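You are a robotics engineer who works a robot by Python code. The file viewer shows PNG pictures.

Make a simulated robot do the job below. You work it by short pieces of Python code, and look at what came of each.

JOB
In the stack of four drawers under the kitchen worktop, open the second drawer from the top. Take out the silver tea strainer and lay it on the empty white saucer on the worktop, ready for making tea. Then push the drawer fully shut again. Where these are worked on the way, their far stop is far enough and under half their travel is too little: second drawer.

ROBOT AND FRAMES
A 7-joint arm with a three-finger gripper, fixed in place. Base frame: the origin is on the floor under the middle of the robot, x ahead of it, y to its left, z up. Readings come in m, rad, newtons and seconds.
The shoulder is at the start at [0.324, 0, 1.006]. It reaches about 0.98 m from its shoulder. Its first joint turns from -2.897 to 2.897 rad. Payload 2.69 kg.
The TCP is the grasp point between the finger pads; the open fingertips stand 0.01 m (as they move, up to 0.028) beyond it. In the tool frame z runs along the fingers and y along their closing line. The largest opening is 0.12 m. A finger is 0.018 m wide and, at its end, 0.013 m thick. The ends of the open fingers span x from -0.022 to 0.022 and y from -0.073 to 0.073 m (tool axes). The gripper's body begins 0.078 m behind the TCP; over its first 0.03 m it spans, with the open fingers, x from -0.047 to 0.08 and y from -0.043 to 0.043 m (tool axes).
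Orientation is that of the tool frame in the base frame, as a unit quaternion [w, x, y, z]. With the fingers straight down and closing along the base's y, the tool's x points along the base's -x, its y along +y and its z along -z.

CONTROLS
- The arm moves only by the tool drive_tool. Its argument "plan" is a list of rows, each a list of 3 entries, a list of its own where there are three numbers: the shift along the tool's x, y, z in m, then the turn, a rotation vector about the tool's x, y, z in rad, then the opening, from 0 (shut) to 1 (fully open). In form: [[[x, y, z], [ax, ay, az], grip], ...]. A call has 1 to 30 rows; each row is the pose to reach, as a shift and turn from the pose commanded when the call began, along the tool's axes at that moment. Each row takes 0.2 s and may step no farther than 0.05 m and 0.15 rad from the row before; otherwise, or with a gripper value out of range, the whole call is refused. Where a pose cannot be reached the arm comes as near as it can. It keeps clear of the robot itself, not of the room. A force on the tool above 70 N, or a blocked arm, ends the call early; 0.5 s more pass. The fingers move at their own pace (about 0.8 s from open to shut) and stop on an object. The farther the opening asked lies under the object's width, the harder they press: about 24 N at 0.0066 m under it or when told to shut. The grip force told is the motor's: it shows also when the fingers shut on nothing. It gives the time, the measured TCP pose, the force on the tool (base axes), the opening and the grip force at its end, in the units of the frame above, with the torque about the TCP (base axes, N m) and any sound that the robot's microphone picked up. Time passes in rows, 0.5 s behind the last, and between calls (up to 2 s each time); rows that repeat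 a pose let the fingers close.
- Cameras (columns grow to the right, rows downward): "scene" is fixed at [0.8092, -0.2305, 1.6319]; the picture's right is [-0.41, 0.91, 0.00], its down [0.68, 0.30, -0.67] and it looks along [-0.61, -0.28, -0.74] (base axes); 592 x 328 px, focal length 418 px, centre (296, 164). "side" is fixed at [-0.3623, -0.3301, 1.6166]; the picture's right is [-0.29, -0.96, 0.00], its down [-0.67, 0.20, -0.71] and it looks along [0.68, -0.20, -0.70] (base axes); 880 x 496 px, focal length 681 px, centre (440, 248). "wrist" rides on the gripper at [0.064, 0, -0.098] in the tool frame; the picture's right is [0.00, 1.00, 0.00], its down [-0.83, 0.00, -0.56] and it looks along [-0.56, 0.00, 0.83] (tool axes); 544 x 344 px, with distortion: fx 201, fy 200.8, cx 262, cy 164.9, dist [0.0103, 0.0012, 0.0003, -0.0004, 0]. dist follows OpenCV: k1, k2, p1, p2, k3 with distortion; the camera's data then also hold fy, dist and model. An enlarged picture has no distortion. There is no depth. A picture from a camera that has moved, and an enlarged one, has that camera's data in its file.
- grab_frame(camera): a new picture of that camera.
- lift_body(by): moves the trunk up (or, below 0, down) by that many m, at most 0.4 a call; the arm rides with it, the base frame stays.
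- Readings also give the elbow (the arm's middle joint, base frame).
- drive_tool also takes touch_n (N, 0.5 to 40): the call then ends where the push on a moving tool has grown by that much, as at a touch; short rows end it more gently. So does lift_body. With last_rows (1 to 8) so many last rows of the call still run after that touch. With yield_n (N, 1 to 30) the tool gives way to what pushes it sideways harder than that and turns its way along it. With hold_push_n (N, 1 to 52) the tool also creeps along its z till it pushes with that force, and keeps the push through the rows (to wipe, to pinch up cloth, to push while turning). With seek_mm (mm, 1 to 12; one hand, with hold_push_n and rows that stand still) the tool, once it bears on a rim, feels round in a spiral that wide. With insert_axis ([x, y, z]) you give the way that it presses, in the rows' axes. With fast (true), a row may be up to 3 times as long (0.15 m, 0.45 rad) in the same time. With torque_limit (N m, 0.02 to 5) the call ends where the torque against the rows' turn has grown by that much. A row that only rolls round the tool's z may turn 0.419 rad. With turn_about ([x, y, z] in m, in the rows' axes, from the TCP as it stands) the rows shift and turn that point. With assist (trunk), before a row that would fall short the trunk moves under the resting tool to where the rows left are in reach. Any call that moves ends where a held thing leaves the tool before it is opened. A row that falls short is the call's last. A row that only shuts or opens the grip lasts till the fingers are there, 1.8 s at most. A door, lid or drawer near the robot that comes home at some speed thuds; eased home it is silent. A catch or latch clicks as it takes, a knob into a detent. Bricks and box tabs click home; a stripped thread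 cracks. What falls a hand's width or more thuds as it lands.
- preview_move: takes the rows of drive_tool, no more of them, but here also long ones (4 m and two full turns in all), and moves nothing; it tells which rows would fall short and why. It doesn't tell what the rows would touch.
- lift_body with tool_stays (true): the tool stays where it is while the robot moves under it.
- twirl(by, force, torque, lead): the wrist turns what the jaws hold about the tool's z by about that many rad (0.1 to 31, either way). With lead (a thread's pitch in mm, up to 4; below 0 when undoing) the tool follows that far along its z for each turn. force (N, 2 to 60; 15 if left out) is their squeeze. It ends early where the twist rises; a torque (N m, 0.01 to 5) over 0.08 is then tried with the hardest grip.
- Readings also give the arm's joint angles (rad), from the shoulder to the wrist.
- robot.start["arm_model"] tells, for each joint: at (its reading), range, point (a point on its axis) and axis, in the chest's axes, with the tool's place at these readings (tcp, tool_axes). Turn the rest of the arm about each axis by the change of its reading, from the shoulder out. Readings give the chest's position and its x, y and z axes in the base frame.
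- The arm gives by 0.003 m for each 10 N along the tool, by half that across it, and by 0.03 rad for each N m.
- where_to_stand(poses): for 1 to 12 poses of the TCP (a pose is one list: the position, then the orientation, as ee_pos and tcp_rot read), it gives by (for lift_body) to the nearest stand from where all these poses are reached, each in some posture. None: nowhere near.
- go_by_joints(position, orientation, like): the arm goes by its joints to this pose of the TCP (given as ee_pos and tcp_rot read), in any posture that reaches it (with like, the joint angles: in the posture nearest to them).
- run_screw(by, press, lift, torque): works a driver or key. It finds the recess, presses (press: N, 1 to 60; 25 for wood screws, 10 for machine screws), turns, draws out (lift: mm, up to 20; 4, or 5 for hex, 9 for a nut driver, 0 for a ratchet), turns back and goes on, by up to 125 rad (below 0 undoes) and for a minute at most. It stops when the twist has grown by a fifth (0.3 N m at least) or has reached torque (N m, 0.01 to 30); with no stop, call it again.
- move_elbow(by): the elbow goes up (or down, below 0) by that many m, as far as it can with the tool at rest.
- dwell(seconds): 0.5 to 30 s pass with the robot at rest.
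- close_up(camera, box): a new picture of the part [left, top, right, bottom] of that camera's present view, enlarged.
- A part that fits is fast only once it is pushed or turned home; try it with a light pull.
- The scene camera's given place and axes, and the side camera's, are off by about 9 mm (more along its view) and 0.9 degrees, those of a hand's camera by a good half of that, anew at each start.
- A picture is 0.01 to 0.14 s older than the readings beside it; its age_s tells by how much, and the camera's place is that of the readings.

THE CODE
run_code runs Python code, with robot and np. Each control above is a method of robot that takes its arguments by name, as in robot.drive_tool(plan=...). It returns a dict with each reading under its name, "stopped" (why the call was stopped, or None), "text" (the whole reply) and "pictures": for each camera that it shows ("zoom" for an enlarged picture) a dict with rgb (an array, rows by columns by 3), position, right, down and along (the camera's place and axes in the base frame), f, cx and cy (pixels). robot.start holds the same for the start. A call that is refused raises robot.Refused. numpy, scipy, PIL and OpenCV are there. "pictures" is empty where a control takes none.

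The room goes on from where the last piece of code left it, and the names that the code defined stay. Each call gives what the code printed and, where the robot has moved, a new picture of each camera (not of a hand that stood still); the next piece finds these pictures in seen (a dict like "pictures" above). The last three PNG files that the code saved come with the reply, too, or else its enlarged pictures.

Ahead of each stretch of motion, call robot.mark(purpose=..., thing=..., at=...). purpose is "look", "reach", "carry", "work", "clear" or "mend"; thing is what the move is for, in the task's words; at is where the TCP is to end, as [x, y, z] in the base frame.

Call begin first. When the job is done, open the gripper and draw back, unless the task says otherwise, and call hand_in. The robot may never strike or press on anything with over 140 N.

Request:
begin()

```text
The code runs in /workdir/runs/start0.
clock: 0.0
ee_pos: [0.2117, -0.5161, 1.1194]
tcp_rot: [-0.001, 0.0, 1.0, 0.0]
contact_force: [0.1, 0.3, -0.4]
wrist_torque: [-0.01, -0.03, -0.01]
width: 0.1199
grasp_force: 0.1
joint angles: [1.686, 0.372, -0.147, 1.318, 0.052, 1.457, -1.827]
elbow: [0.2956, -0.1768, 1.358]
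trunk travel left (down, up): [-0.302, 0.284]
chest position: [0.3252, 0.0001, 1.0036]
chest axes: [[1.0, 0.0, -0.0007], [0.0, 1.0, 0.0007], [0.0007, -0.0007, 1.0]]
at 0 s; pictures: scene, wrist, side
```

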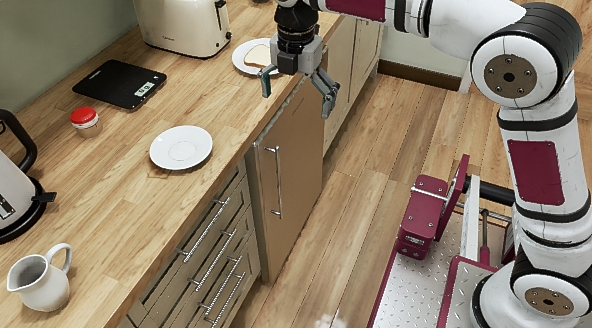

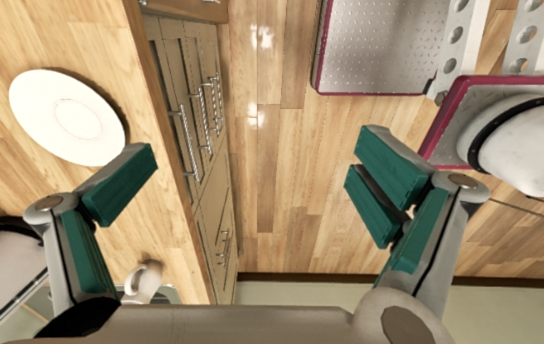

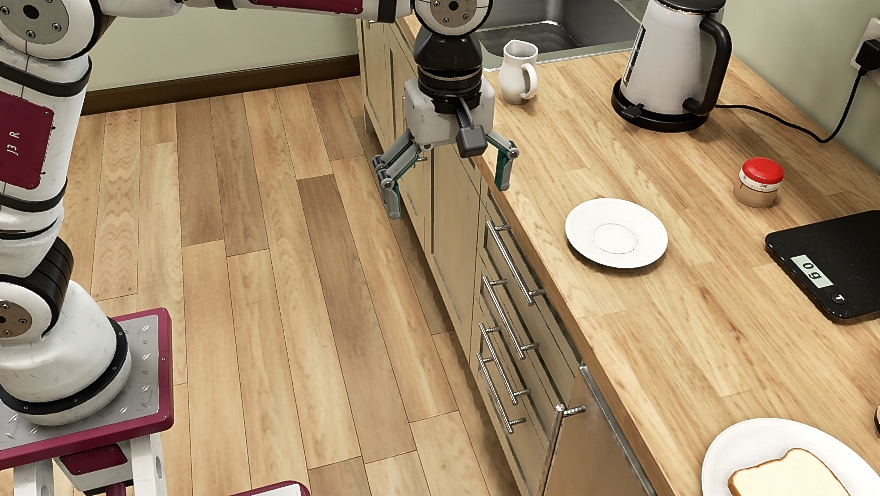

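```python
import json
s=robot.start
for k,v in s.items():
    if k not in('pictures',): print(k,v)
for c,p in s['pictures'].items():
    print(c,{k:v for k,v in p.items() if k!='rgb'})
from PIL import Image
a=robot.close_up(camera='side',box=[440,190,640,450])
b=robot.close_up(camera='scene',box=[130,170,300,328])
c=robot.close_up(camera='wrist',box=[130,40,270,210])
Z={}
for n,r in zip(['side','scene','wrist'],[a,b,c]):
    p=r['pictures']['zoom'];Z[n]=p
    print({k:v for k,v in p.items() if k!='rgb'},p['rgb'].shape)
```

```text
stopped None
text clock: 0.0
ee_pos: [0.2117, -0.5161, 1.1194]
tcp_rot: [-0.001, 0.0, 1.0, 0.0]
contact_force: [0.1, 0.3, -0.4]
wrist_torque: [-0.01, -0.03, -0.01]
width: 0.1199
grasp_force: 0.1
joint angles: [1.686, 0.372, -0.147, 1.318, 0.052, 1.457, -1.827]
elbow: [0.2956, -0.1768, 1.358]
trunk travel left (down, up): [-0.302, 0.284]
chest position: [0.3252, 0.0001, 1.0036]
chest axes: [[1.0, 0.0, -0.0007], [0.0, 1.0, 0.0007], [0.0007, -0.0007, 1.0]]
clock 0.0
ee_pos [0.2117, -0.5161, 1.1194]
tcp_rot [-0.001, 0.0, 1.0, 0.0]
contact_force [0.1, 0.3, -0.4]
wrist_torque [-0.01, -0.03, -0.01]
width 0.1199
grasp_force 0.1
joint angles [1.686, 0.372, -0.147, 1.318, 0.052, 1.457, -1.827]
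elbow [0.2956, -0.1768, 1.358]
trunk travel left (down, up) [-0.302, 0.284]
chest position [0.3252, 0.0001, 1.0036]
chest axes [[1.0, 0.0, -0.0007], [0.0, 1.0, 0.0007], [0.0007, -0.0007, 1.0]]
arm_model {'at': [1.68564, 0.37106, -0.14608, 1.31755, 0.05306, 1.45683, -1.82788], 'range': [[-2.86234, 2.86234], [-1.46608, 2.05949], [-2.56563, 2.56563], [0.03491, 2.56563], [-2.86234, 2.86234], [-2.00713, 2.00713], [-3.00197, 3.00197]], 'point': [[-0.0006, 0.0006, -0.1563], [-0.0007, 0.0007, 0.0015], [-0.0057, -0.0416, 0.1111], [-0.0269, -0.1749, 0.3533], [-0.0541, -0.2866, 0.3789], [-0.1139, -0.5139, 0.3521], [-0.1138, -0.5139, 0.2821]], 'axis': [[0.0007, -0.0007, -1.0], [0.9934, -0.1146, 0.0008], [-0.0422, -0.3595, 0.9322], [0.9673, -0.2482, -0.0519], [-0.2526, -0.9609, -0.1132], [0.9671, -0.2543, 0.0007], [0.0006, -0.0007, -1.0]], 'slides': [False, False, False, False, False, False, False], 'tcp': [-0.1137, -0.514, 0.1167], 'tool_axes': [[-1.0, 0.0, -0.0006], [0.0, 1.0, -0.0007], [0.0006, -0.0007, -1.0]]}
scene {'position': array([ 0.8092, -0.2305,  1.6319]), 'right': array([-0.4112,  0.9115,  0.    ]), 'down': array([ 0.6756,  0.3048, -0.6713]), 'along': array([-0.6119, -0.2761, -0.7412]), 'f': 418.5, 'cx': 296.0, 'cy': 164.0, 'age_s': 0.095}
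wrist {'position': array([ 0.1485, -0.5162,  1.2172]), 'right': array([-4.1e-03,  1.0e+00, -6.0e-04]), 'down': array([0.8327, 0.0038, 0.5537]), 'along': array([ 0.5537,  0.0017, -0.8328]), 'f': 201.0, 'cx': 262.0, 'cy': 164.9, 'fy': 200.8, 'dist': array([ 0.0103,  0.0012,  0.0003, -0.0004,  0.    ]), 'model': 'radial', 'age_s': 0.095}
side {'position': array([-0.3623, -0.3301,  1.6166]), 'right': array([-0.2871, -0.9579,  0.    ]), 'down': array([-0.6707,  0.201 , -0.714 ]), 'along': array([ 0.6839, -0.205 , -0.7001]), 'f': 681.4, 'cx': 440.0, 'cy': 248.0, 'age_s': 0.11}
{'position': array([-0.3623, -0.3301,  1.6166]), 'right': array([-0.2871, -0.9579,  0.    ]), 'down': array([-0.6707,  0.201 , -0.714 ]), 'along': array([ 0.6839, -0.205 , -0.7001]), 'f': 1299.9, 'cx': 249.2, 'cy': 110.6, 'age_s': 0.11} (496, 880, 3)
{'position': array([ 0.8092, -0.2305,  1.6319]), 'right': array([-0.4112,  0.9115,  0.    ]), 'down': array([ 0.6756,  0.3048, -0.6713]), 'along': array([-0.6119, -0.2761, -0.7412]), 'f': 868.7, 'cx': 464.2, 'cy': -12.5, 'age_s': 0.095} (328, 592, 3)
{'position': array([ 0.1485, -0.5162,  1.2172]), 'right': array([-4.1e-03,  1.0e+00, -6.0e-04]), 'down': array([0.8327, 0.0038, 0.5537]), 'along': array([ 0.5537,  0.0017, -0.8328]), 'f': 409.4, 'cx': 397.4, 'cy': 253.6, 'age_s': 0.095} (346, 544, 3)
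at 0 s; pictures: 002_zoom.png, 003_zoom.png, 004_zoom.png
```

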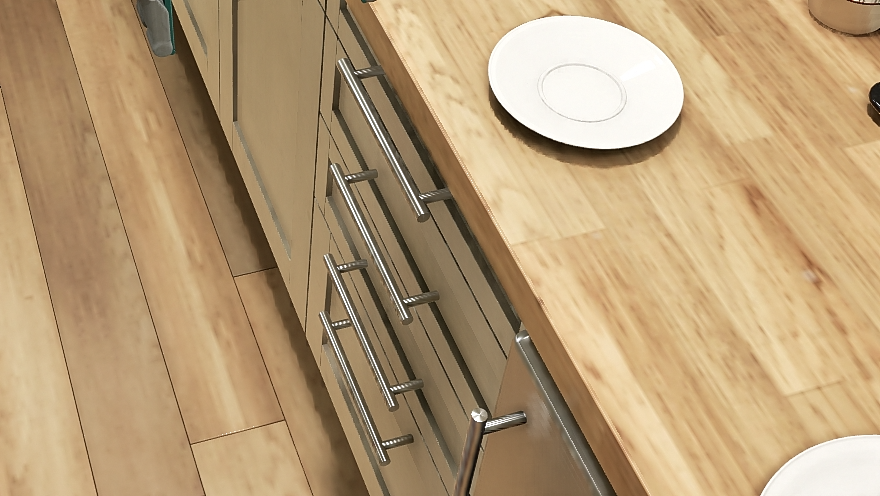

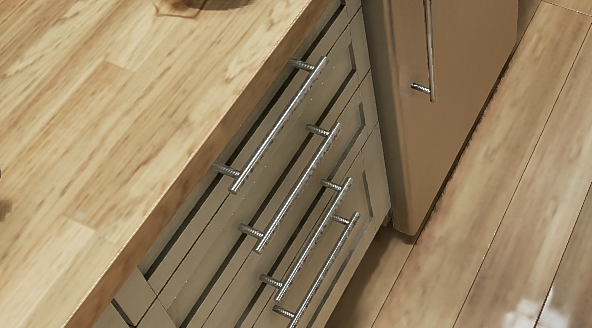

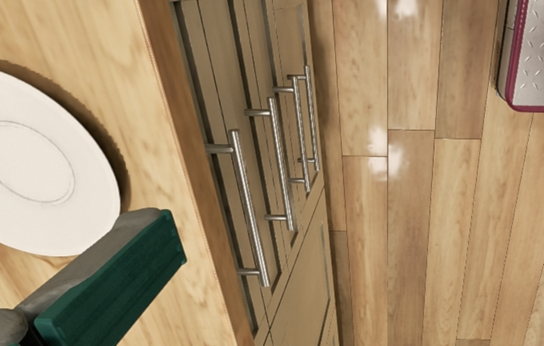

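```python
import cv2
from scipy.spatial.transform import Rotation as Rot
np.set_printoptions(precision=4,suppress=True)
def ray(p,u,v):
    if 'dist' in p and p.get('dist') is not None:
        K=np.array([[p['f'],0,p['cx']],[0,p.get('fy',p['f']),p['cy']],[0,0,1]])
        x,y=cv2.undistortPoints(np.array([[[u,v]]],float),K,np.array(p['dist']))[0,0]
    else:
        x=(u-p['cx'])/p['f'];y=(v-p['cy'])/p['f']
    d=np.array(p['right'])*x+np.array(p['down'])*y+np.array(p['along'])
    return np.array(p['position']),d/np.linalg.norm(d)
def proj(p,X):
    d=np.array(X)-p['position'];z=d@p['along']
    x=d@p['right']/z;y=d@p['down']/z
    if p.get('dist') is not None:
        k1,k2,p1,p2,k3=p['dist'];r2=x*x+y*y;k=1+k1*r2+k2*r2*r2
        x,y=x*k+2*p1*x*y+p2*(r2+2*x*x),y*k+p1*(r2+2*y*y)+2*p2*x*y
    return np.array([p['cx']+p['f']*x,p['cy']+p.get('fy',p['f'])*y])
def tri(obs):
    A=np.zeros((3,3));b=np.zeros(3);rs=[]
    for p,uv in obs:
        o,d=ray(p,*uv);M=np.eye(3)-np.outer(d,d);A+=M;b+=M@o;rs.append((o,M))
    X=np.linalg.solve(A,b)
    return X,[round(float(np.linalg.norm(M@(X-o))),4) for o,M in rs]
def onz(p,uv,z):
    o,d=ray(p,*uv);return o+d*(z-o[2])/d[2]
pts={'h1+':[(343,60),(233,191),(267,286)],'h1-':[(424,218),(324,58),(233,131)],
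'h2+':[(335,166),(258,251),(292,230)],'h2-':[(407,320),(337,125),(272,98)],
'h3+':[(328,256),(278,299),(308,192)],'h3-':[(394,408),(349,179),(295,77)],
'h4-':[(385,462),(357,213),(307,66)],
'p2-':[(437,297),(307,128),(246,113)],'p2+':[(376,173),(241,228),(266,218)]}
for k,v in pts.items():
    print(k,*tri(list(zip([Z['side'],Z['scene'],Z['wrist']],v))), tri(list(zip([Z['side'],Z['scene']],v)))[0])
P=s['pictures']
print('saucer',tri([(P['side'],(616,233)),(P['scene'],(181,147)),(P['wrist'],(68,117))]))
print('saucer well',tri([(P['side'],(615,238)),(P['scene'],(182,151)),(P['wrist'],(77,119))]))
```

```text
h1+ [ 0.4834 -0.6729  0.7871] [0.0052, 0.0195, 0.0148] [ 0.4836 -0.6654  0.7857]
h1- [ 0.2816 -0.6752  0.7829] [0.004, 0.0174, 0.0144] [ 0.2827 -0.6679  0.7816]
h2+ [ 0.484  -0.6717  0.6403] [0.0055, 0.0198, 0.0147] [ 0.4836 -0.6639  0.6401]
h2- [ 0.2835 -0.6736  0.6354] [0.0056, 0.0168, 0.0131] [ 0.2852 -0.6664  0.6362]
h3+ [ 0.484  -0.6711  0.4959] [0.0049, 0.0204, 0.0158] [ 0.4832 -0.6625  0.4966]
h3- [ 0.2831 -0.6725  0.4899] [0.0057, 0.0173, 0.0133] [ 0.2845 -0.6649  0.4917]
h4- [ 0.2832 -0.6709  0.3864] [0.0062, 0.0184, 0.0142] [ 0.2847 -0.6627  0.3892]
p2- [ 0.3028 -0.7115  0.633 ] [0.0049, 0.0186, 0.0149] [ 0.3039 -0.7037  0.6325]
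p2+ [ 0.4649 -0.7102  0.6367] [0.0056, 0.0205, 0.0157] [ 0.4653 -0.7019  0.6363]
saucer (array([ 0.2674, -0.7933,  0.9166]), [0.0067, 0.019, 0.0174])
saucer well (array([ 0.2711, -0.793 ,  0.905 ]), [0.0056, 0.0195, 0.0155])
at 0 s; pictures: none, as the robot has not moved
```

```python
def cu(cam,box):
    return robot.close_up(camera=cam,box=box)['pictures']['zoom']
Z['side_g']=cu('side',[350,90,560,230])
Z['scene_g']=cu('scene',[235,40,365,125])
Z['wrist_full']=robot.grab_frame(camera='wrist')['pictures']['wrist']
def save(p,name,k=1):
    im=Image.fromarray(p['rgb'] if isinstance(p,dict) else p)
    if k!=1: im=im.resize((int(im.width*k),int(im.height*k)),Image.LANCZOS)
    im.save(name)
save(Z['side_g'],'a.png',1.5);save(Z['scene_g'],'b.png',2);save(Z['wrist_full'],'c.png',2)
T=np.array(s['ee_pos'])
def R_of(q): return Rot.from_quat([q[1],q[2],q[3],q[0]])
def q_of(R):
    q=R.as_quat();return [q[3],q[0],q[1],q[2]]
R0=R_of(s['tcp_rot'])
for l in [(0.009,-.06,.01),(-0.009,-.06,.01),(0.009,-.073,.01),(0.022,.06,.01),(0.022,.073,.01),(-0.022,.06,.01)]:
    X=T+R0.apply(l)
    print(l,proj(Z['side_g'],X)*1.5,proj(Z['scene_g'],X)*2,proj(Z['wrist_full'],X)*2)
```

```text
(0.009, -0.06, 0.01) [916.1479 536.7672] [313.0135 335.2924] [321.5517 280.0339]
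(-0.009, -0.06, 0.01) [887.7299 487.1735] [281.4161 373.8786] [337.0336 330.3782]
(0.009, -0.073, 0.01) [971.7714 525.8752] [269.4186 322.9697] [277.3233 279.8017]
(0.022, 0.06, 0.01) [399.975 680.087] [752.6187 424.6457] [738.7039 239.9204]
(0.022, 0.073, 0.01) [339.6727 692.0442] [799.8368 437.8407] [785.5396 240.0024]
(-0.022, 0.06, 0.01) [348.8643 550.9651] [686.1508 526.7922] [699.6967 363.4125]
at 0 s; pictures: a.png, b.png, c.png
```

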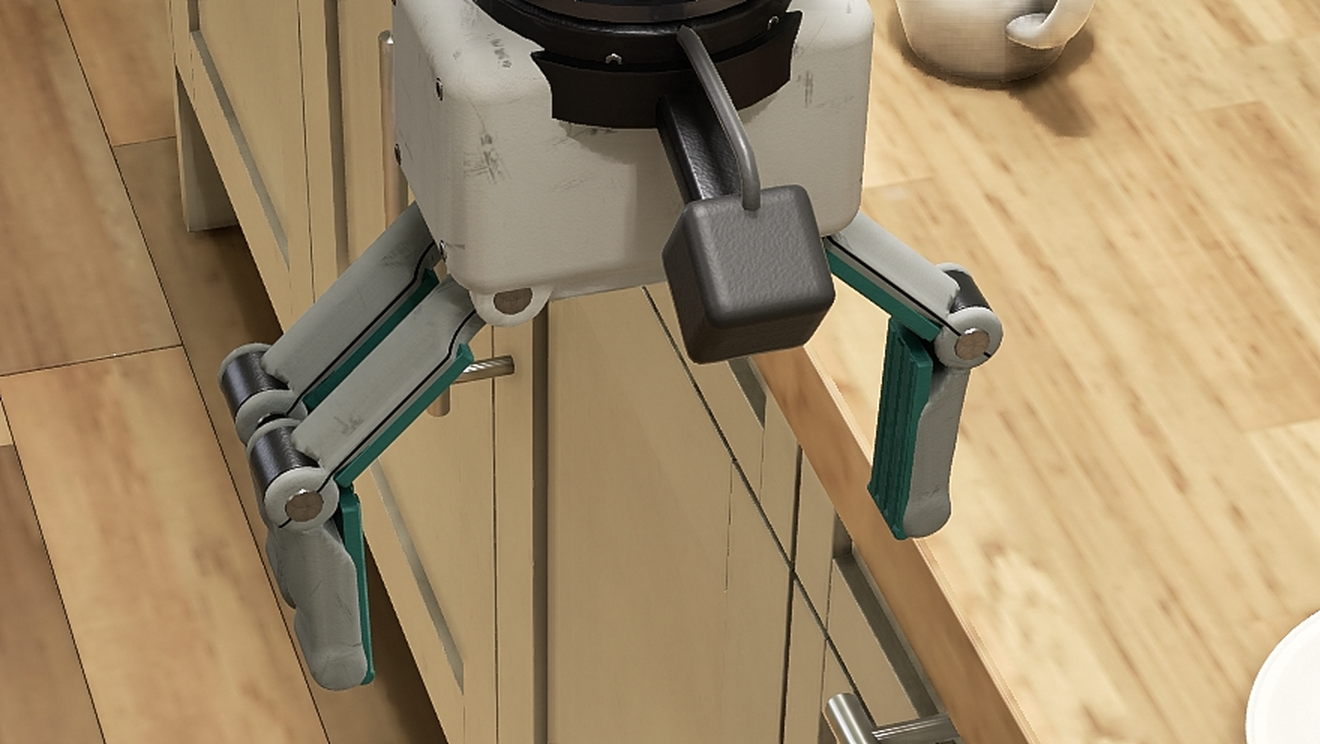

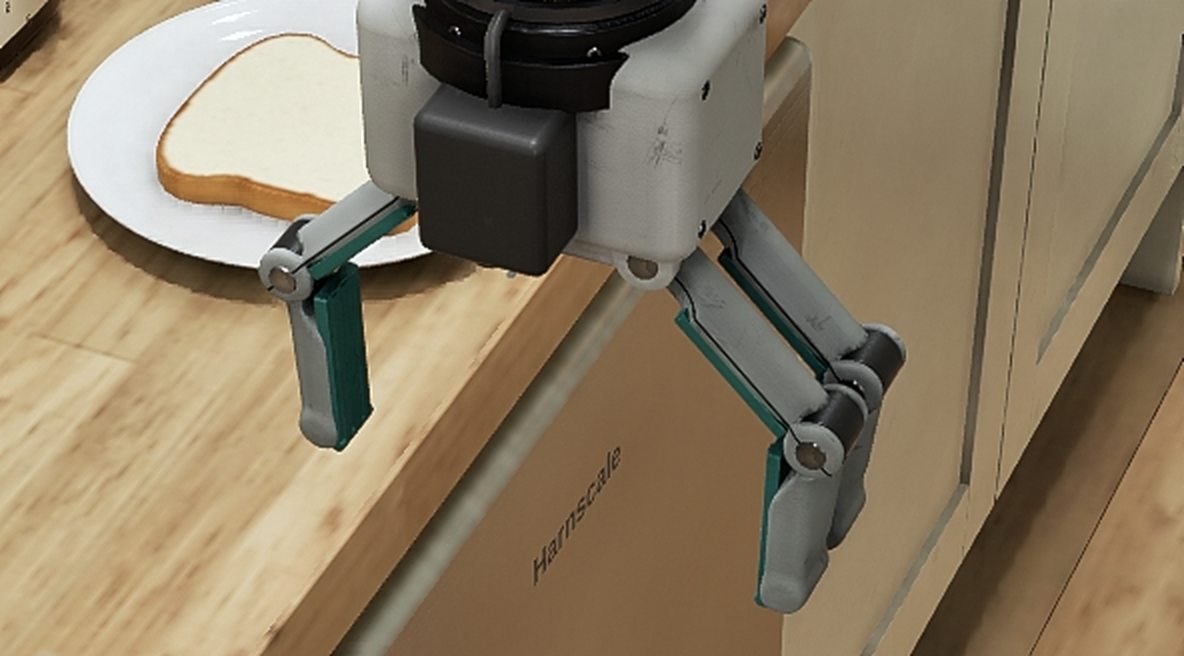

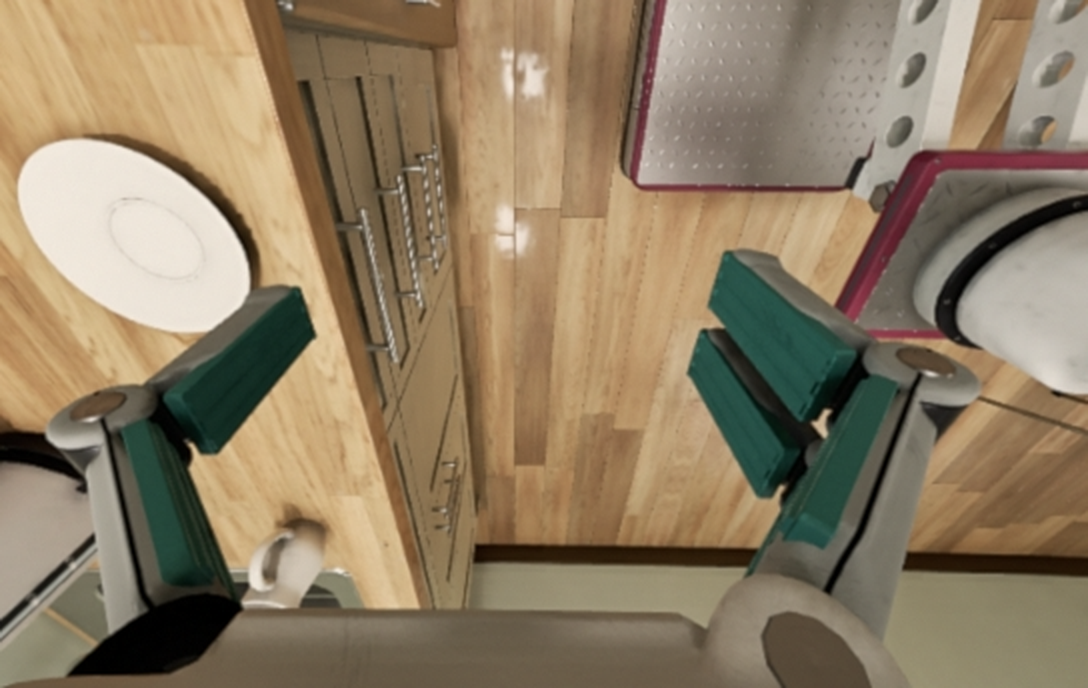

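```python
from scipy.optimize import least_squares
CAMS=['side','scene','wrist']
def corr(p,c):
    # c: 6 params in the camera's own axes
    B=np.array([p['right'],p['down'],p['along']]).T
    U,_,Vt=np.linalg.svd(B);B=U@Vt
    B2=B@Rot.from_rotvec(c[3:]).as_matrix()
    q=dict(p);q['position']=np.array(p['position'])+B@c[:3]
    q['right'],q['down'],q['along']=B2.T
    return q
OBS=[] # (name, cam, pic, uv, sigma px)
for k,v in pts.items():
    for cam,uv in zip(CAMS,v): OBS.append((k,cam,Z[cam],uv,1.5 if k[0]=='h' else 3))
OBS+= [('well','side',P['side'],(615,238),1),('well','scene',P['scene'],(182,151),1),('well','wrist',P['wrist'],(77.5,119),1)]
KNOWN={}
def kn(n,l): KNOWN[n]=T+R0.apply(l)
kn('fa',(0.009,-.06,.01));kn('fb',(-0.009,-.06,.01));kn('fc',(0.022,.06,.01));kn('fd',(-0.022,.06,.01))
for n,uv in dict(fa=(900,540),fb=(870,490),fc=(373,682)).items(): OBS.append((n,'side',Z['side_g'],np.array(uv)/1.5,3))
for n,uv in dict(fa=(373,411),fb=(341,451),fd=(757,603)).items(): OBS.append((n,'scene',Z['scene_g'],np.array(uv)/2,2))
for n,uv in dict(fa=(299,288),fb=(315,336),fc=(726,251),fd=(688,372)).items(): OBS.append((n,'wrist',Z['wrist_full'],np.array(uv)/2,1.5))
CC={c:np.zeros(6) for c in CAMS}
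def bundle(extra=None):
    names=sorted({o[0] for o in OBS if o[0] not in KNOWN})
    X0=[tri([(corr(o[2],CC[o[1]]),o[3]) for o in OBS if o[0]==n])[0] for n in names]
    def unpack(x):
        C={c:x[6*i:6*i+6] for i,c in enumerate(CAMS)}
        X={n:x[18+3*i:21+3*i] for i,n in enumerate(names)};X.update(KNOWN);return C,X
    def f(x):
        C,X=unpack(x);r=[]
        for n,c,p,uv,sg in OBS: r+=list((proj(corr(p,C[c]),X[n])-uv)/sg)
        for c in CAMS:
            k=0.55 if c=='wrist' else 1
            r+=list(C[c]/(k*np.array([.005,.005,.009,.01,.01,.01])))
        if extra: r+=extra(X)
        return np.array(r)
    sol=least_squares(f,np.concatenate([CC[c] for c in CAMS]+X0))
    C,X=unpack(sol.x);CC.update(C)
    print('cost',sol.cost,'max',np.abs(sol.fun).max())
    return X
def ex(X):
    r=[]
    for i in '123': r.append((X['h'+i+'+'][2]-X['h'+i+'-'][2])/0.001)
    for a,b in[('h1+','h2+'),('h2+','h3+'),('h1-','h2-'),('h2-','h3-'),('h3-','h4-')]: r+=list((X[a][:2]-X[b][:2])/0.001)
    return r
X=bundle(ex)
for k,v in X.items():print(k,v)
print(CC)
```

```text
cost 19.131521186013227 max 2.187405394314177
h1+ [ 0.4748 -0.6779  0.7981]
h1- [ 0.2759 -0.6792  0.7978]
h2+ [ 0.4745 -0.6778  0.6549]
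h2- [ 0.2762 -0.6788  0.6548]
h3+ [ 0.4741 -0.6779  0.513 ]
h3- [ 0.276  -0.6786  0.5128]
h4- [ 0.276  -0.6784  0.4107]
p2+ [ 0.456  -0.7154  0.6523]
p2- [ 0.2964 -0.7165  0.6503]
well [ 0.2676 -0.7971  0.9148]
fa [ 0.2027 -0.5761  1.1094]
fb [ 0.2207 -0.5761  1.1094]
fc [ 0.1897 -0.4561  1.1094]
fd [ 0.2337 -0.4561  1.1094]
{'side': array([ 0.0026, -0.0018,  0.007 , -0.0013,  0.0032, -0.0062]), 'scene': array([-0.0109, -0.0087,  0.0031,  0.0131, -0.0071,  0.0066]), 'wrist': array([ 0.0051, -0.0024,  0.0029,  0.0021, -0.0007, -0.0088])}
at 0 s; pictures: none, as the robot has not moved
```

```python
def C(p,cam): return corr(p,CC[cam])
sd,sc,wr=[C(P[c],c) for c in CAMS]
print('worktop edge',[onz(sd,uv,0.91) for uv in [(578,318),(680,495),(500,190)]],[onz(sc,uv,0.91) for uv in [(100,325),(240,145)]])
Z['side_h']=cu('side',[470,265,560,365]);Z['scene_h']=cu('scene',[180,220,250,300])
def rows_to(poses,p0,R0_):
    return [[list(map(float,R0_.inv().apply(np.array(p)-p0))),list(map(float,(R0_.inv()*R).as_rotvec())),float(g)] for p,R,g in poses]
Rdown=Rot.from_matrix(np.diag([-1,1,-1.]))
def Rt(a): return Rot.from_rotvec([-np.radians(a),0,0])*Rdown
print(Rt(40).as_matrix())
H=np.array([0.375,-0.678,0.655])
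for a in (30,40,50):
    R=Rt(a);z=R.apply([0,0,1]);g=H-0.012*z
    poses=[(g-0.08*z,R,.3),(g,R,.3)]+[(g+[0,d,0],R,.3) for d in (.1,.2,.25,.3,.35,.4)]
    print(a,robot.preview_move(plan=rows_to(poses,T,R0))['text'])
    print(robot.where_to_stand(poses=[list(map(float,list(p)+q_of(R))) for p,R,g in poses[:-1]])['text'])
```

```text
worktop edge [array([ 0.1479, -0.6816,  0.91  ]), array([-0.1091, -0.6829,  0.91  ]), array([ 0.4278, -0.6736,  0.91  ])] [array([ 0.6832, -0.6837,  0.91  ]), array([ 0.1911, -0.6811,  0.91  ])]
[[-1.      0.      0.    ]
 [ 0.      0.766  -0.6428]
 [-0.     -0.6428 -0.766 ]]
30 would fall short: row 7, 8 (row 7: joint 4 at its end (1 is at the shoulder); short by 0.048 m and 0.0 rad; the last pose is in reach with the trunk moved by 0.15 m; with assist the robot looks for a place from which the rows are in reach)
by: 0.1
40 would fall short: row 6, 7, 8 (row 6: joint 4 at its end (1 is at the shoulder); short by 0.019 m and 0.0 rad; the last pose is in reach with the trunk moved by 0.15 m; with assist the robot looks for a place from which the rows are in reach)
by: 0.1
50 would fall short: row 6, 7, 8 (row 6: joint 4 at its end (1 is at the shoulder); short by 0.026 m and 0.0 rad; the last pose is in reach with the trunk moved by 0.1 m; with assist the robot looks for a place from which the rows are in reach)
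by: 0.1
at 0 s; pictures: scene, wrist, side, 008_zoom.png, 009_zoom.png
```

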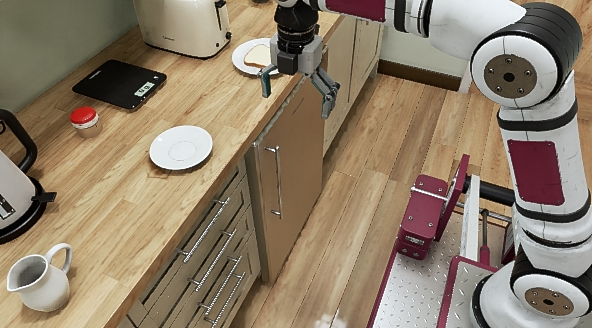

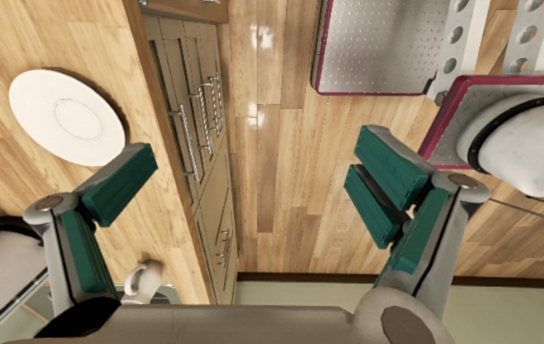

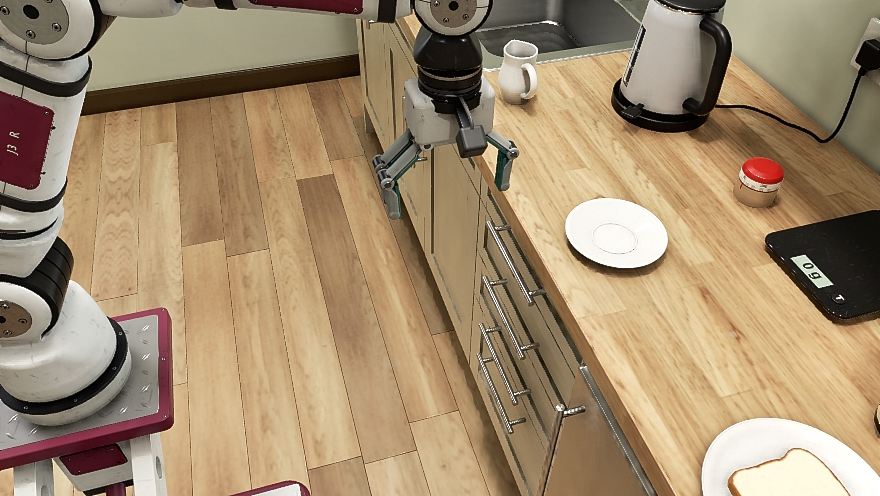

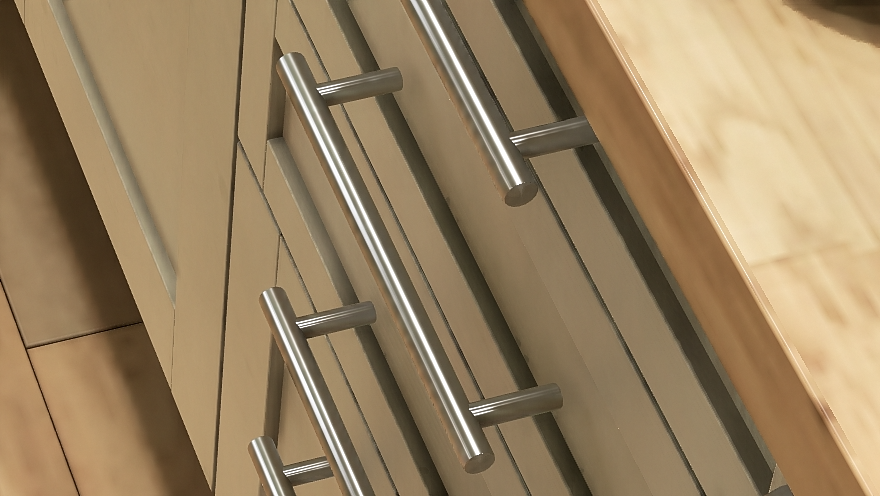

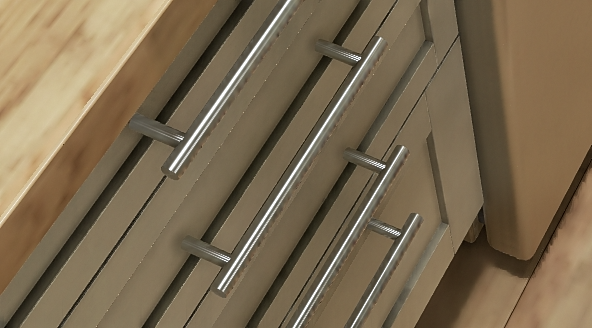

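```python
from scipy.spatial.transform import Slerp
from scipy.interpolate import PchipInterpolator
ST={'p':T.copy(),'R':R0,'g':1.0}
def sync(r): ST['p']=np.array(r['ee_pos']);ST['R']=R_of(r['tcp_rot'])
def path(wps,v=0.04,w=0.12,nmin=3,ease=True):
    W=[(ST['p'],ST['R'],ST['g'])]+[(np.array(p,float),R,g) for p,R,g in wps]
    d=[max(np.linalg.norm(b[0]-a[0])/v,(a[1].inv()*b[1]).magnitude()/w,1e-3) for a,b in zip(W,W[1:])]
    t=np.r_[0,np.cumsum(d)]
    fp=PchipInterpolator(t,[x[0] for x in W]);sl=Slerp(t,Rot.concatenate([x[1] for x in W]))
    n=max(nmin,int(np.ceil(t[-1]))+(2 if ease else 0))
    while True:
        sp=np.ones(n)
        if ease and n>=4: sp[0]=.4;sp[1]=.8;sp[-2]=.7;sp[-1]=.3
        u=np.clip(np.cumsum(sp)/sp.sum()*t[-1],0,t[-1])
        out=[(fp(x),sl(x),float(np.interp(x,t,[y[2] for y in W]))) for x in u]
        al=[W[0]]+out
        if all(np.linalg.norm(b[0]-a[0])<0.049 and (a[1].inv()*b[1]).magnitude()<0.145 for a,b in zip(al,al[1:])): return out
        n+=1
def brief(r):
    print({k:r.get(k) for k in ['stopped','ee_pos','tcp_rot','contact_force','wrist_torque','width','grasp_force','joint angles','elbow']})
    for l in r['text'].split('\n'):
        if 'sound' in l or 'heard' in l: print(l)
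def drive(poses,**kw):
    r=robot.drive_tool(plan=rows_to(poses,ST['p'],ST['R']),**kw)
    ST['g']=poses[-1][2]
    if r['stopped'] or 'yield_n' in kw or 'hold_push_n' in kw or np.linalg.norm(np.array(r['ee_pos'])-poses[-1][0])>0.01: sync(r)
    else: ST['p'],ST['R']=np.array(poses[-1][0]),poses[-1][1]
    print(r['text']);return r
def prev(poses): print(robot.preview_move(plan=rows_to(poses,ST['p'],ST['R']))['text'])
RH=Rt(40);zH=RH.apply([0,0,1]);pre=H-0.075*zH
robot.mark(purpose='reach',thing='second drawer handle',at=list(map(float,pre)))
r=robot.lift_body(by=0.13,tool_stays=True);print(r['text']);sync(r)
pl=path([(pre,RH,0.28)])
g=H-0.012*zH
txt=robot.preview_move(plan=rows_to(pl+[(g+[0,d,0],RH,.3) for d in (0,.1,.2,.25,.3,.35,.4)],ST['p'],ST['R']))['text'];print(len(pl),txt)
```

```text
clock: 2.3
ee_pos: [0.2121, -0.5159, 1.1187]
tcp_rot: [-0.002, 0.0, 1.0, 0.001]
contact_force: [1.3, -0.7, -0.6]
wrist_torque: [0.0, 0.04, 0.01]
width: 0.1199
grasp_force: 0.0
joint angles: [1.566, 0.407, -0.113, 1.641, 0.049, 1.098, -1.691]
elbow: [0.2478, -0.1873, 1.482]
trunk travel left (down, up): [-0.432, 0.154]
chest position: [0.2529, 0.0, 1.1339]
chest axes: [[1.0, 0.0, -0.0002], [0.0, 1.0, 0.0008], [0.0002, -0.0008, 1.0]]
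14 every row is in reach
at 2 s; pictures: scene, wrist, side
```

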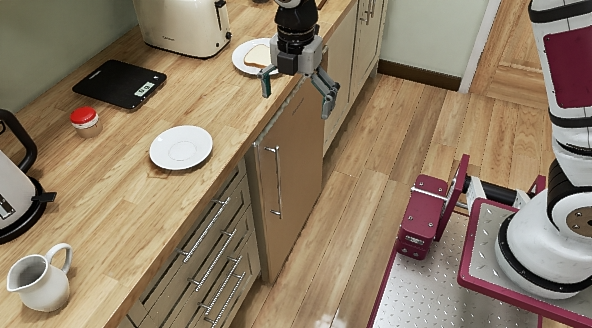

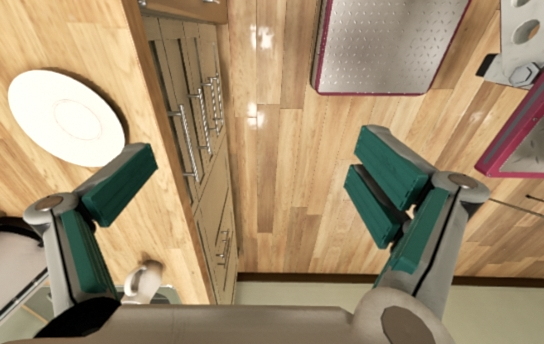

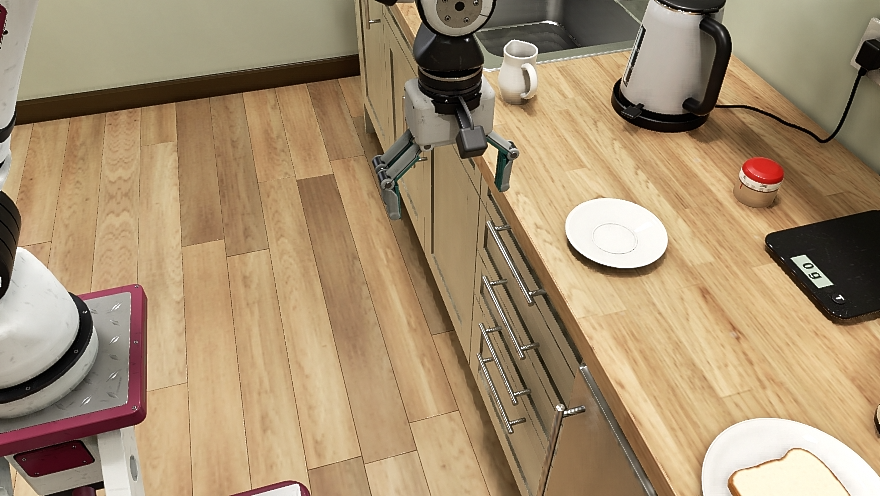

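```python
pre=H-0.065*zH
robot.mark(purpose='reach',thing='second drawer handle',at=list(map(float,pre)))
r=drive(path([((0.345,-0.575,0.82),Rt(33),0.35),(pre,RH,0.28)]))
W1=robot.grab_frame(camera='wrist')['pictures']['wrist']
Z['w1']=cu('wrist',[160,20,360,300]);Z['s1']=cu('side',[420,220,560,365]);Z['c1']=cu('scene',[180,190,290,300])
save(W1,'a.png',2);save(Z['s1'],'b.png',1.5);save(Z['c1'],'c.png',2)
for n in ['h1+','h1-','h2+','h2-','h3+','h3-','h4-','p2+','p2-']: print(n,proj(C(W1,'wrist'),X[n])*2)
```

```text
clock: 6.1
ee_pos: [0.3755, -0.6366, 0.7097]
tcp_rot: [0.002, 0.0, 0.94, -0.341]
contact_force: [0.2, 0.1, -0.3]
wrist_torque: [-0.01, -0.02, 0.01]
width: 0.0342
grasp_force: 0.2
joint angles: [1.213, 1.262, -0.143, 1.663, 0.208, -0.45, -1.428]
elbow: [0.3853, -0.3638, 1.2196]
joints allow a turn about the tool's z of: [6.283, -3.665]
trunk travel left (down, up): [-0.432, 0.154]
chest position: [0.2526, -0.0011, 1.1347]
chest axes: [[1.0, 0.0, -0.0006], [0.0, 1.0, 0.001], [0.0006, -0.001, 1.0]]
h1+ [228.3324 658.7625]
h1- [-2828.7327 -1761.2383]
h2+ [517.9857 413.1615]
h2- [516.9109 -93.908 ]
h3+ [636.9279 312.5987]
h3- [702.3294 -24.2909]
h4- [758.9034  -3.3708]
p2+ [472.422  357.6008]
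p2- [446.9543   8.2206]
at 6 s; pictures: scene, wrist, side, a.png, b.png, c.png
```

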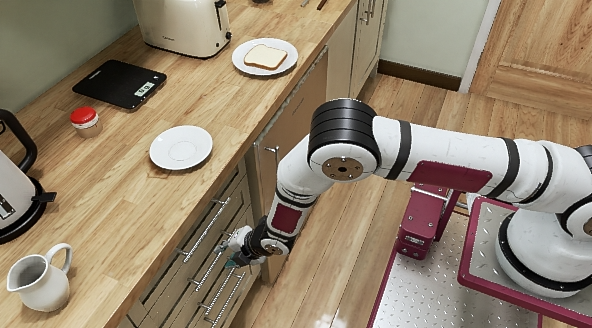

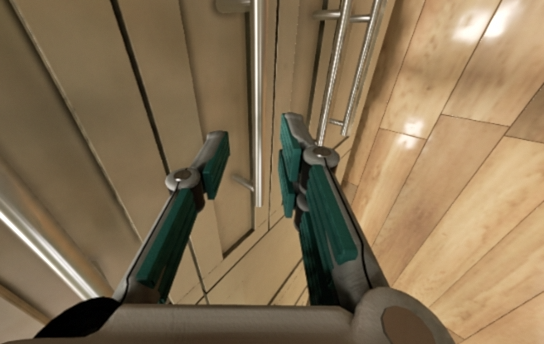

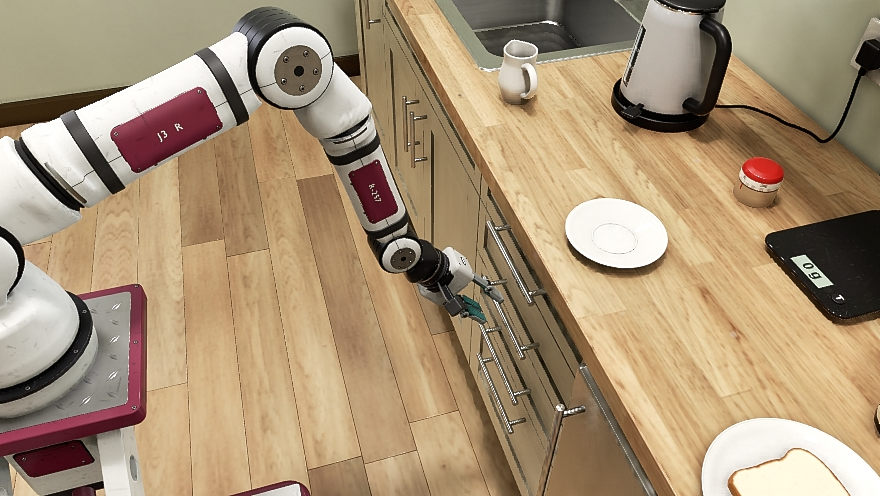

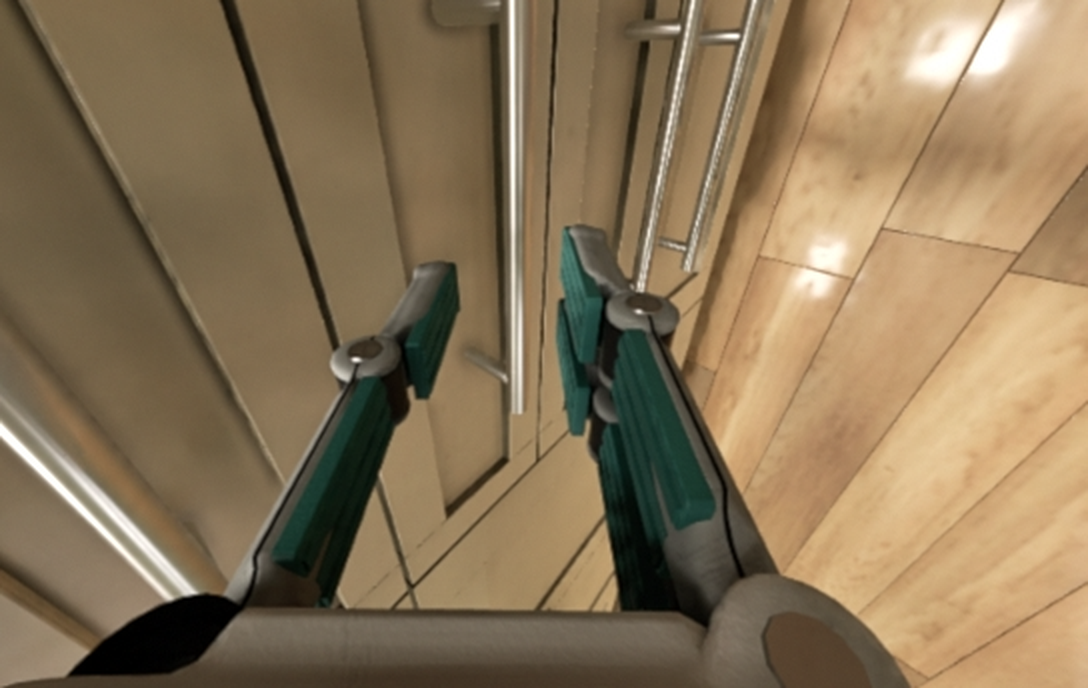

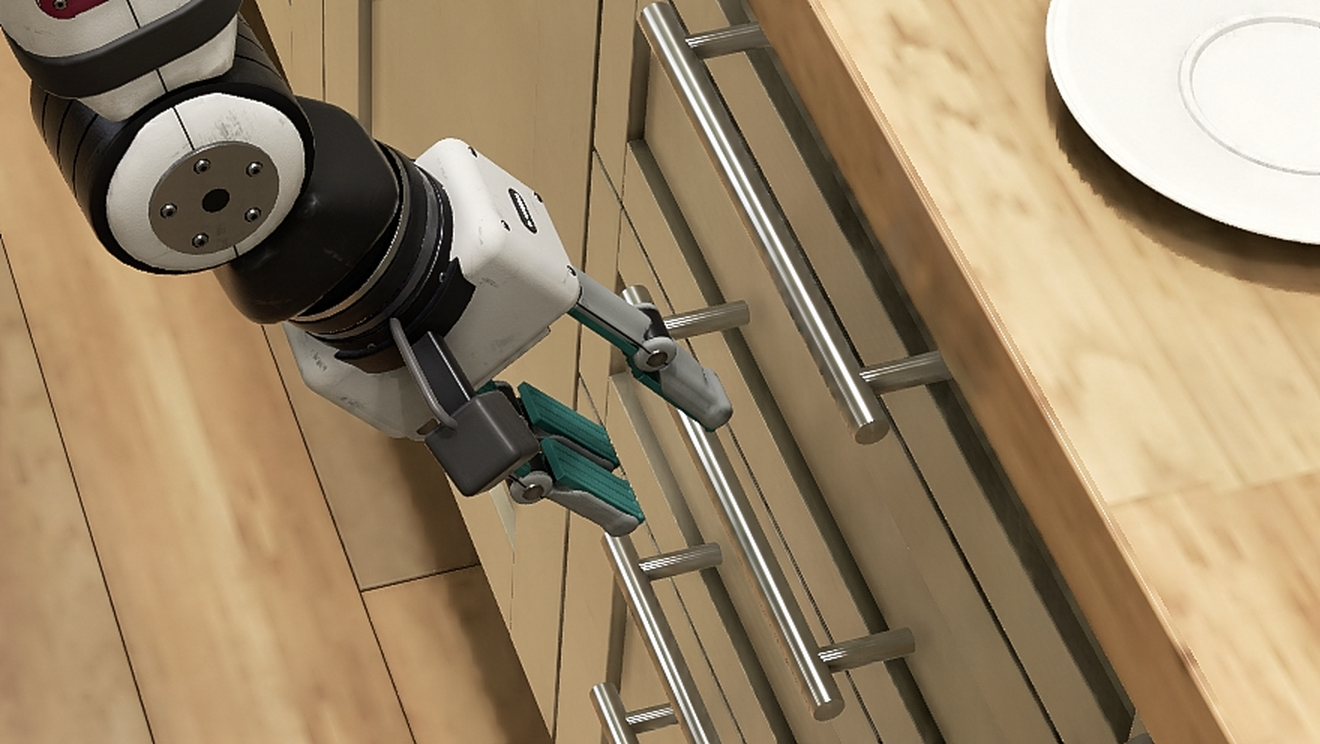

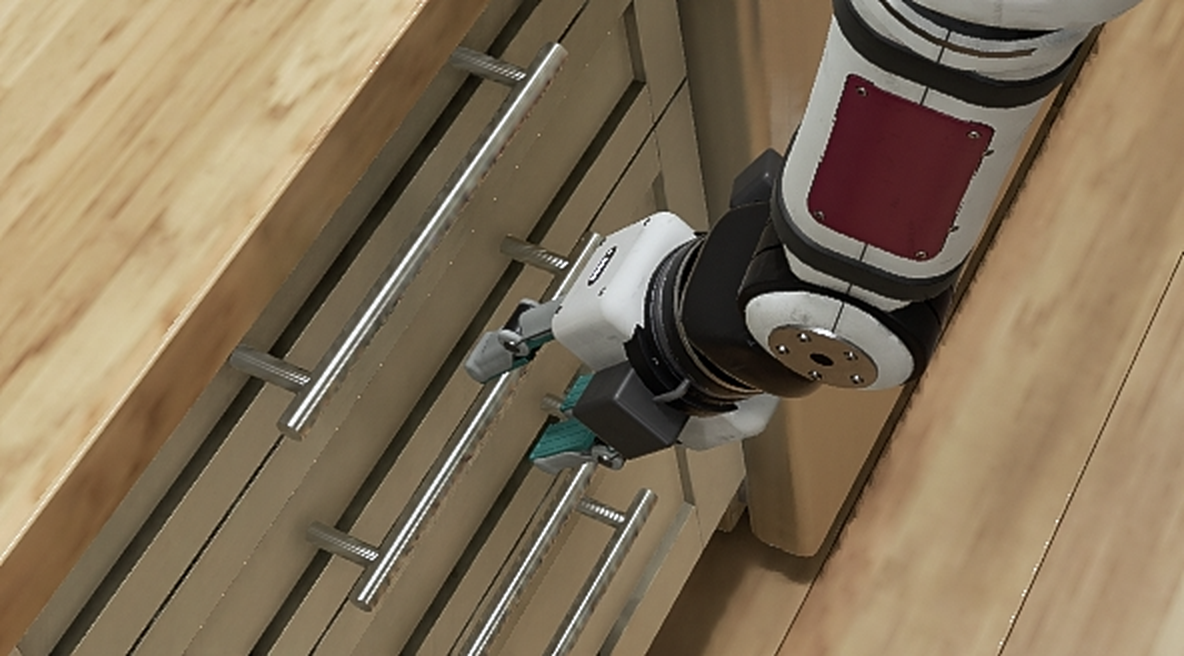

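```python
rr=robot.grab_frame(camera='wrist');print(rr['text'])
sync(rr if 'ee_pos' in rr else r)
G=H-0.009*zH
robot.mark(purpose='reach',thing='second drawer handle',at=list(map(float,G)))
pl=path([(G,RH,0.22)],v=0.02)
r=drive(pl+[(G,RH,0.0)])
print(G)
```

```text
taken
clock: 8.0
ee_pos: [0.3758, -0.6732, 0.6604]
tcp_rot: [-0.002, 0.0, 0.939, -0.343]
contact_force: [1.0, -2.3, 0.1]
wrist_torque: [-0.04, 0.03, -0.04]
width: 0.0111
grasp_force: 23.3
joint angles: [1.234, 1.412, -0.15, 1.433, 0.236, -0.375, -1.454]
elbow: [0.3789, -0.3739, 1.1627]
joints allow a turn about the tool's z of: [6.283, -3.665]
trunk travel left (down, up): [-0.432, 0.154]
chest position: [0.2529, -0.0012, 1.1342]
chest axes: [[1.0, 0.0, -0.0006], [0.0, 1.0, 0.0012], [0.0006, -0.0012, 1.0]]
[ 0.375  -0.6722  0.6619]
at 8 s; pictures: scene, wrist, side
```

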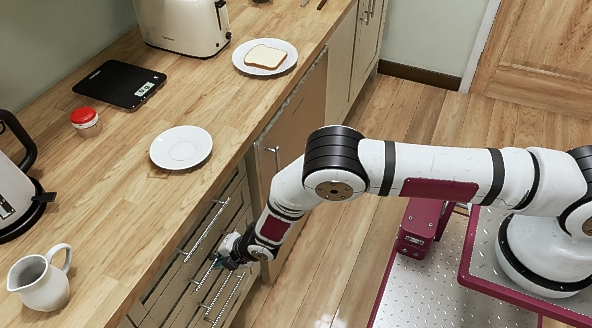

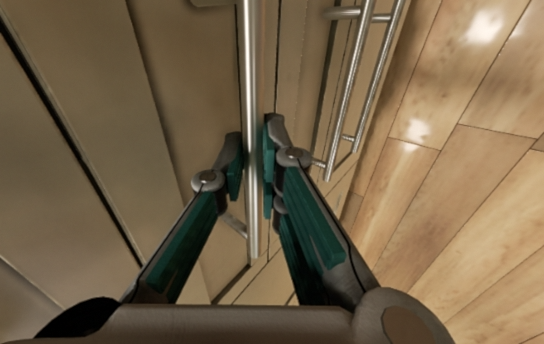

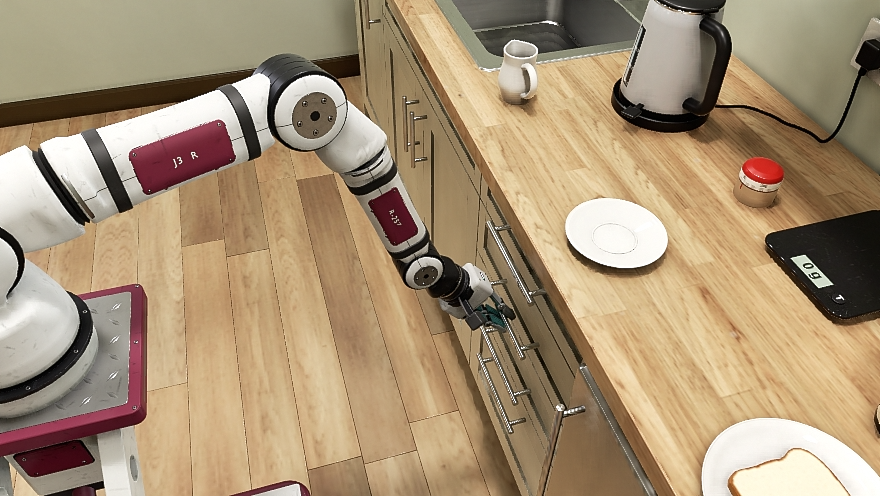

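```python
G0=np.array(r['ee_pos'])
tgt=G+[0,0.24,0]
robot.mark(purpose='work',thing='second drawer',at=list(map(float,tgt)))
r=drive(path([(tgt,RH,0.0)],v=0.02))
```

```text
clock: 11.2
ee_pos: [0.3753, -0.4331, 0.6602]
tcp_rot: [-0.001, 0.0, 0.939, -0.345]
contact_force: [-1.5, -5.0, 2.1]
wrist_torque: [-0.06, -0.21, 0.17]
width: 0.0111
grasp_force: 23.7
joint angles: [1.103, 1.361, -0.045, 2.138, 0.302, -1.025, -1.344]
elbow: [0.4281, -0.3498, 1.1808]
joints allow a turn about the tool's z of: [5.934, -3.491]
trunk travel left (down, up): [-0.432, 0.154]
chest position: [0.2523, -0.0004, 1.135]
chest axes: [[1.0, 0.0, -0.0006], [0.0, 1.0, 0.0009], [0.0006, -0.0009, 1.0]]
at 11 s; pictures: scene, wrist, side
```

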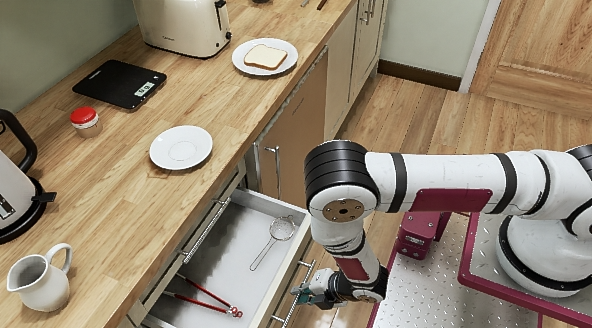

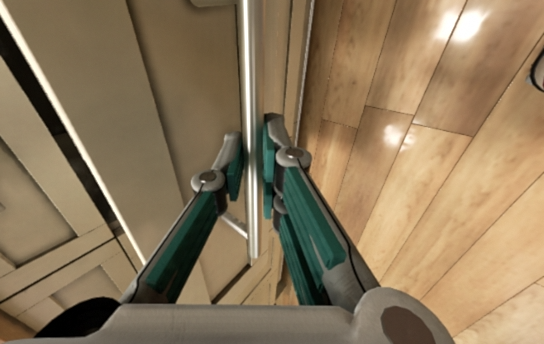

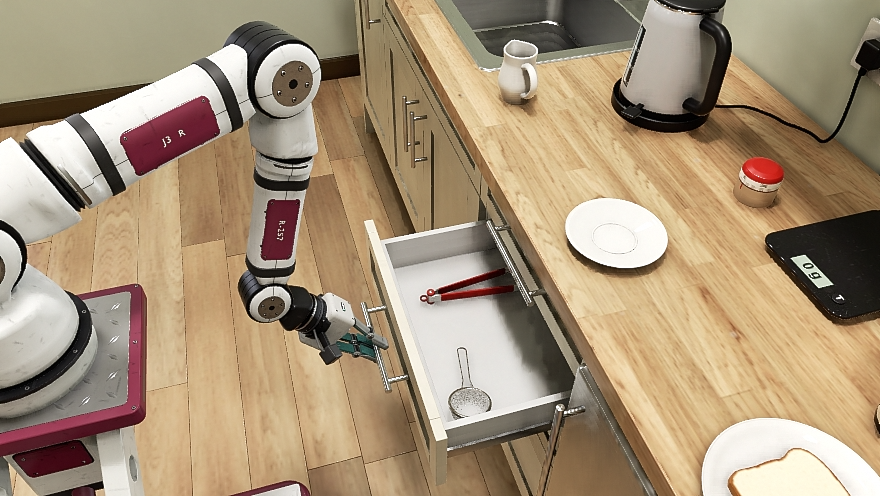

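```python
sd,sc=C(seen['side'],'side'),C(seen['scene'],'scene')
print(tri([(sd,(141,285)),(sc,(461,277))]),tri([(sd,(139,413)),(sc,(476,198))]))
prev([(G+[0,d,0],RH,0) for d in (.28,.32,.36,.38,.40,.42,.45)])
Z['s2']=cu('side',[420,335,520,430]);Z['c2']=cu('scene',[235,205,315,280])
save(Z['s2'],'a.png',1.5);save(Z['c2'],'b.png',2)
```

```text
(array([ 0.3488, -0.1286,  0.9329]), [0.0011, 0.0011]) (array([ 0.1459, -0.1289,  0.9294]), [0.0004, 0.0004])
every row is in reach
at 11 s; pictures: scene, wrist, side, a.png, b.png
```

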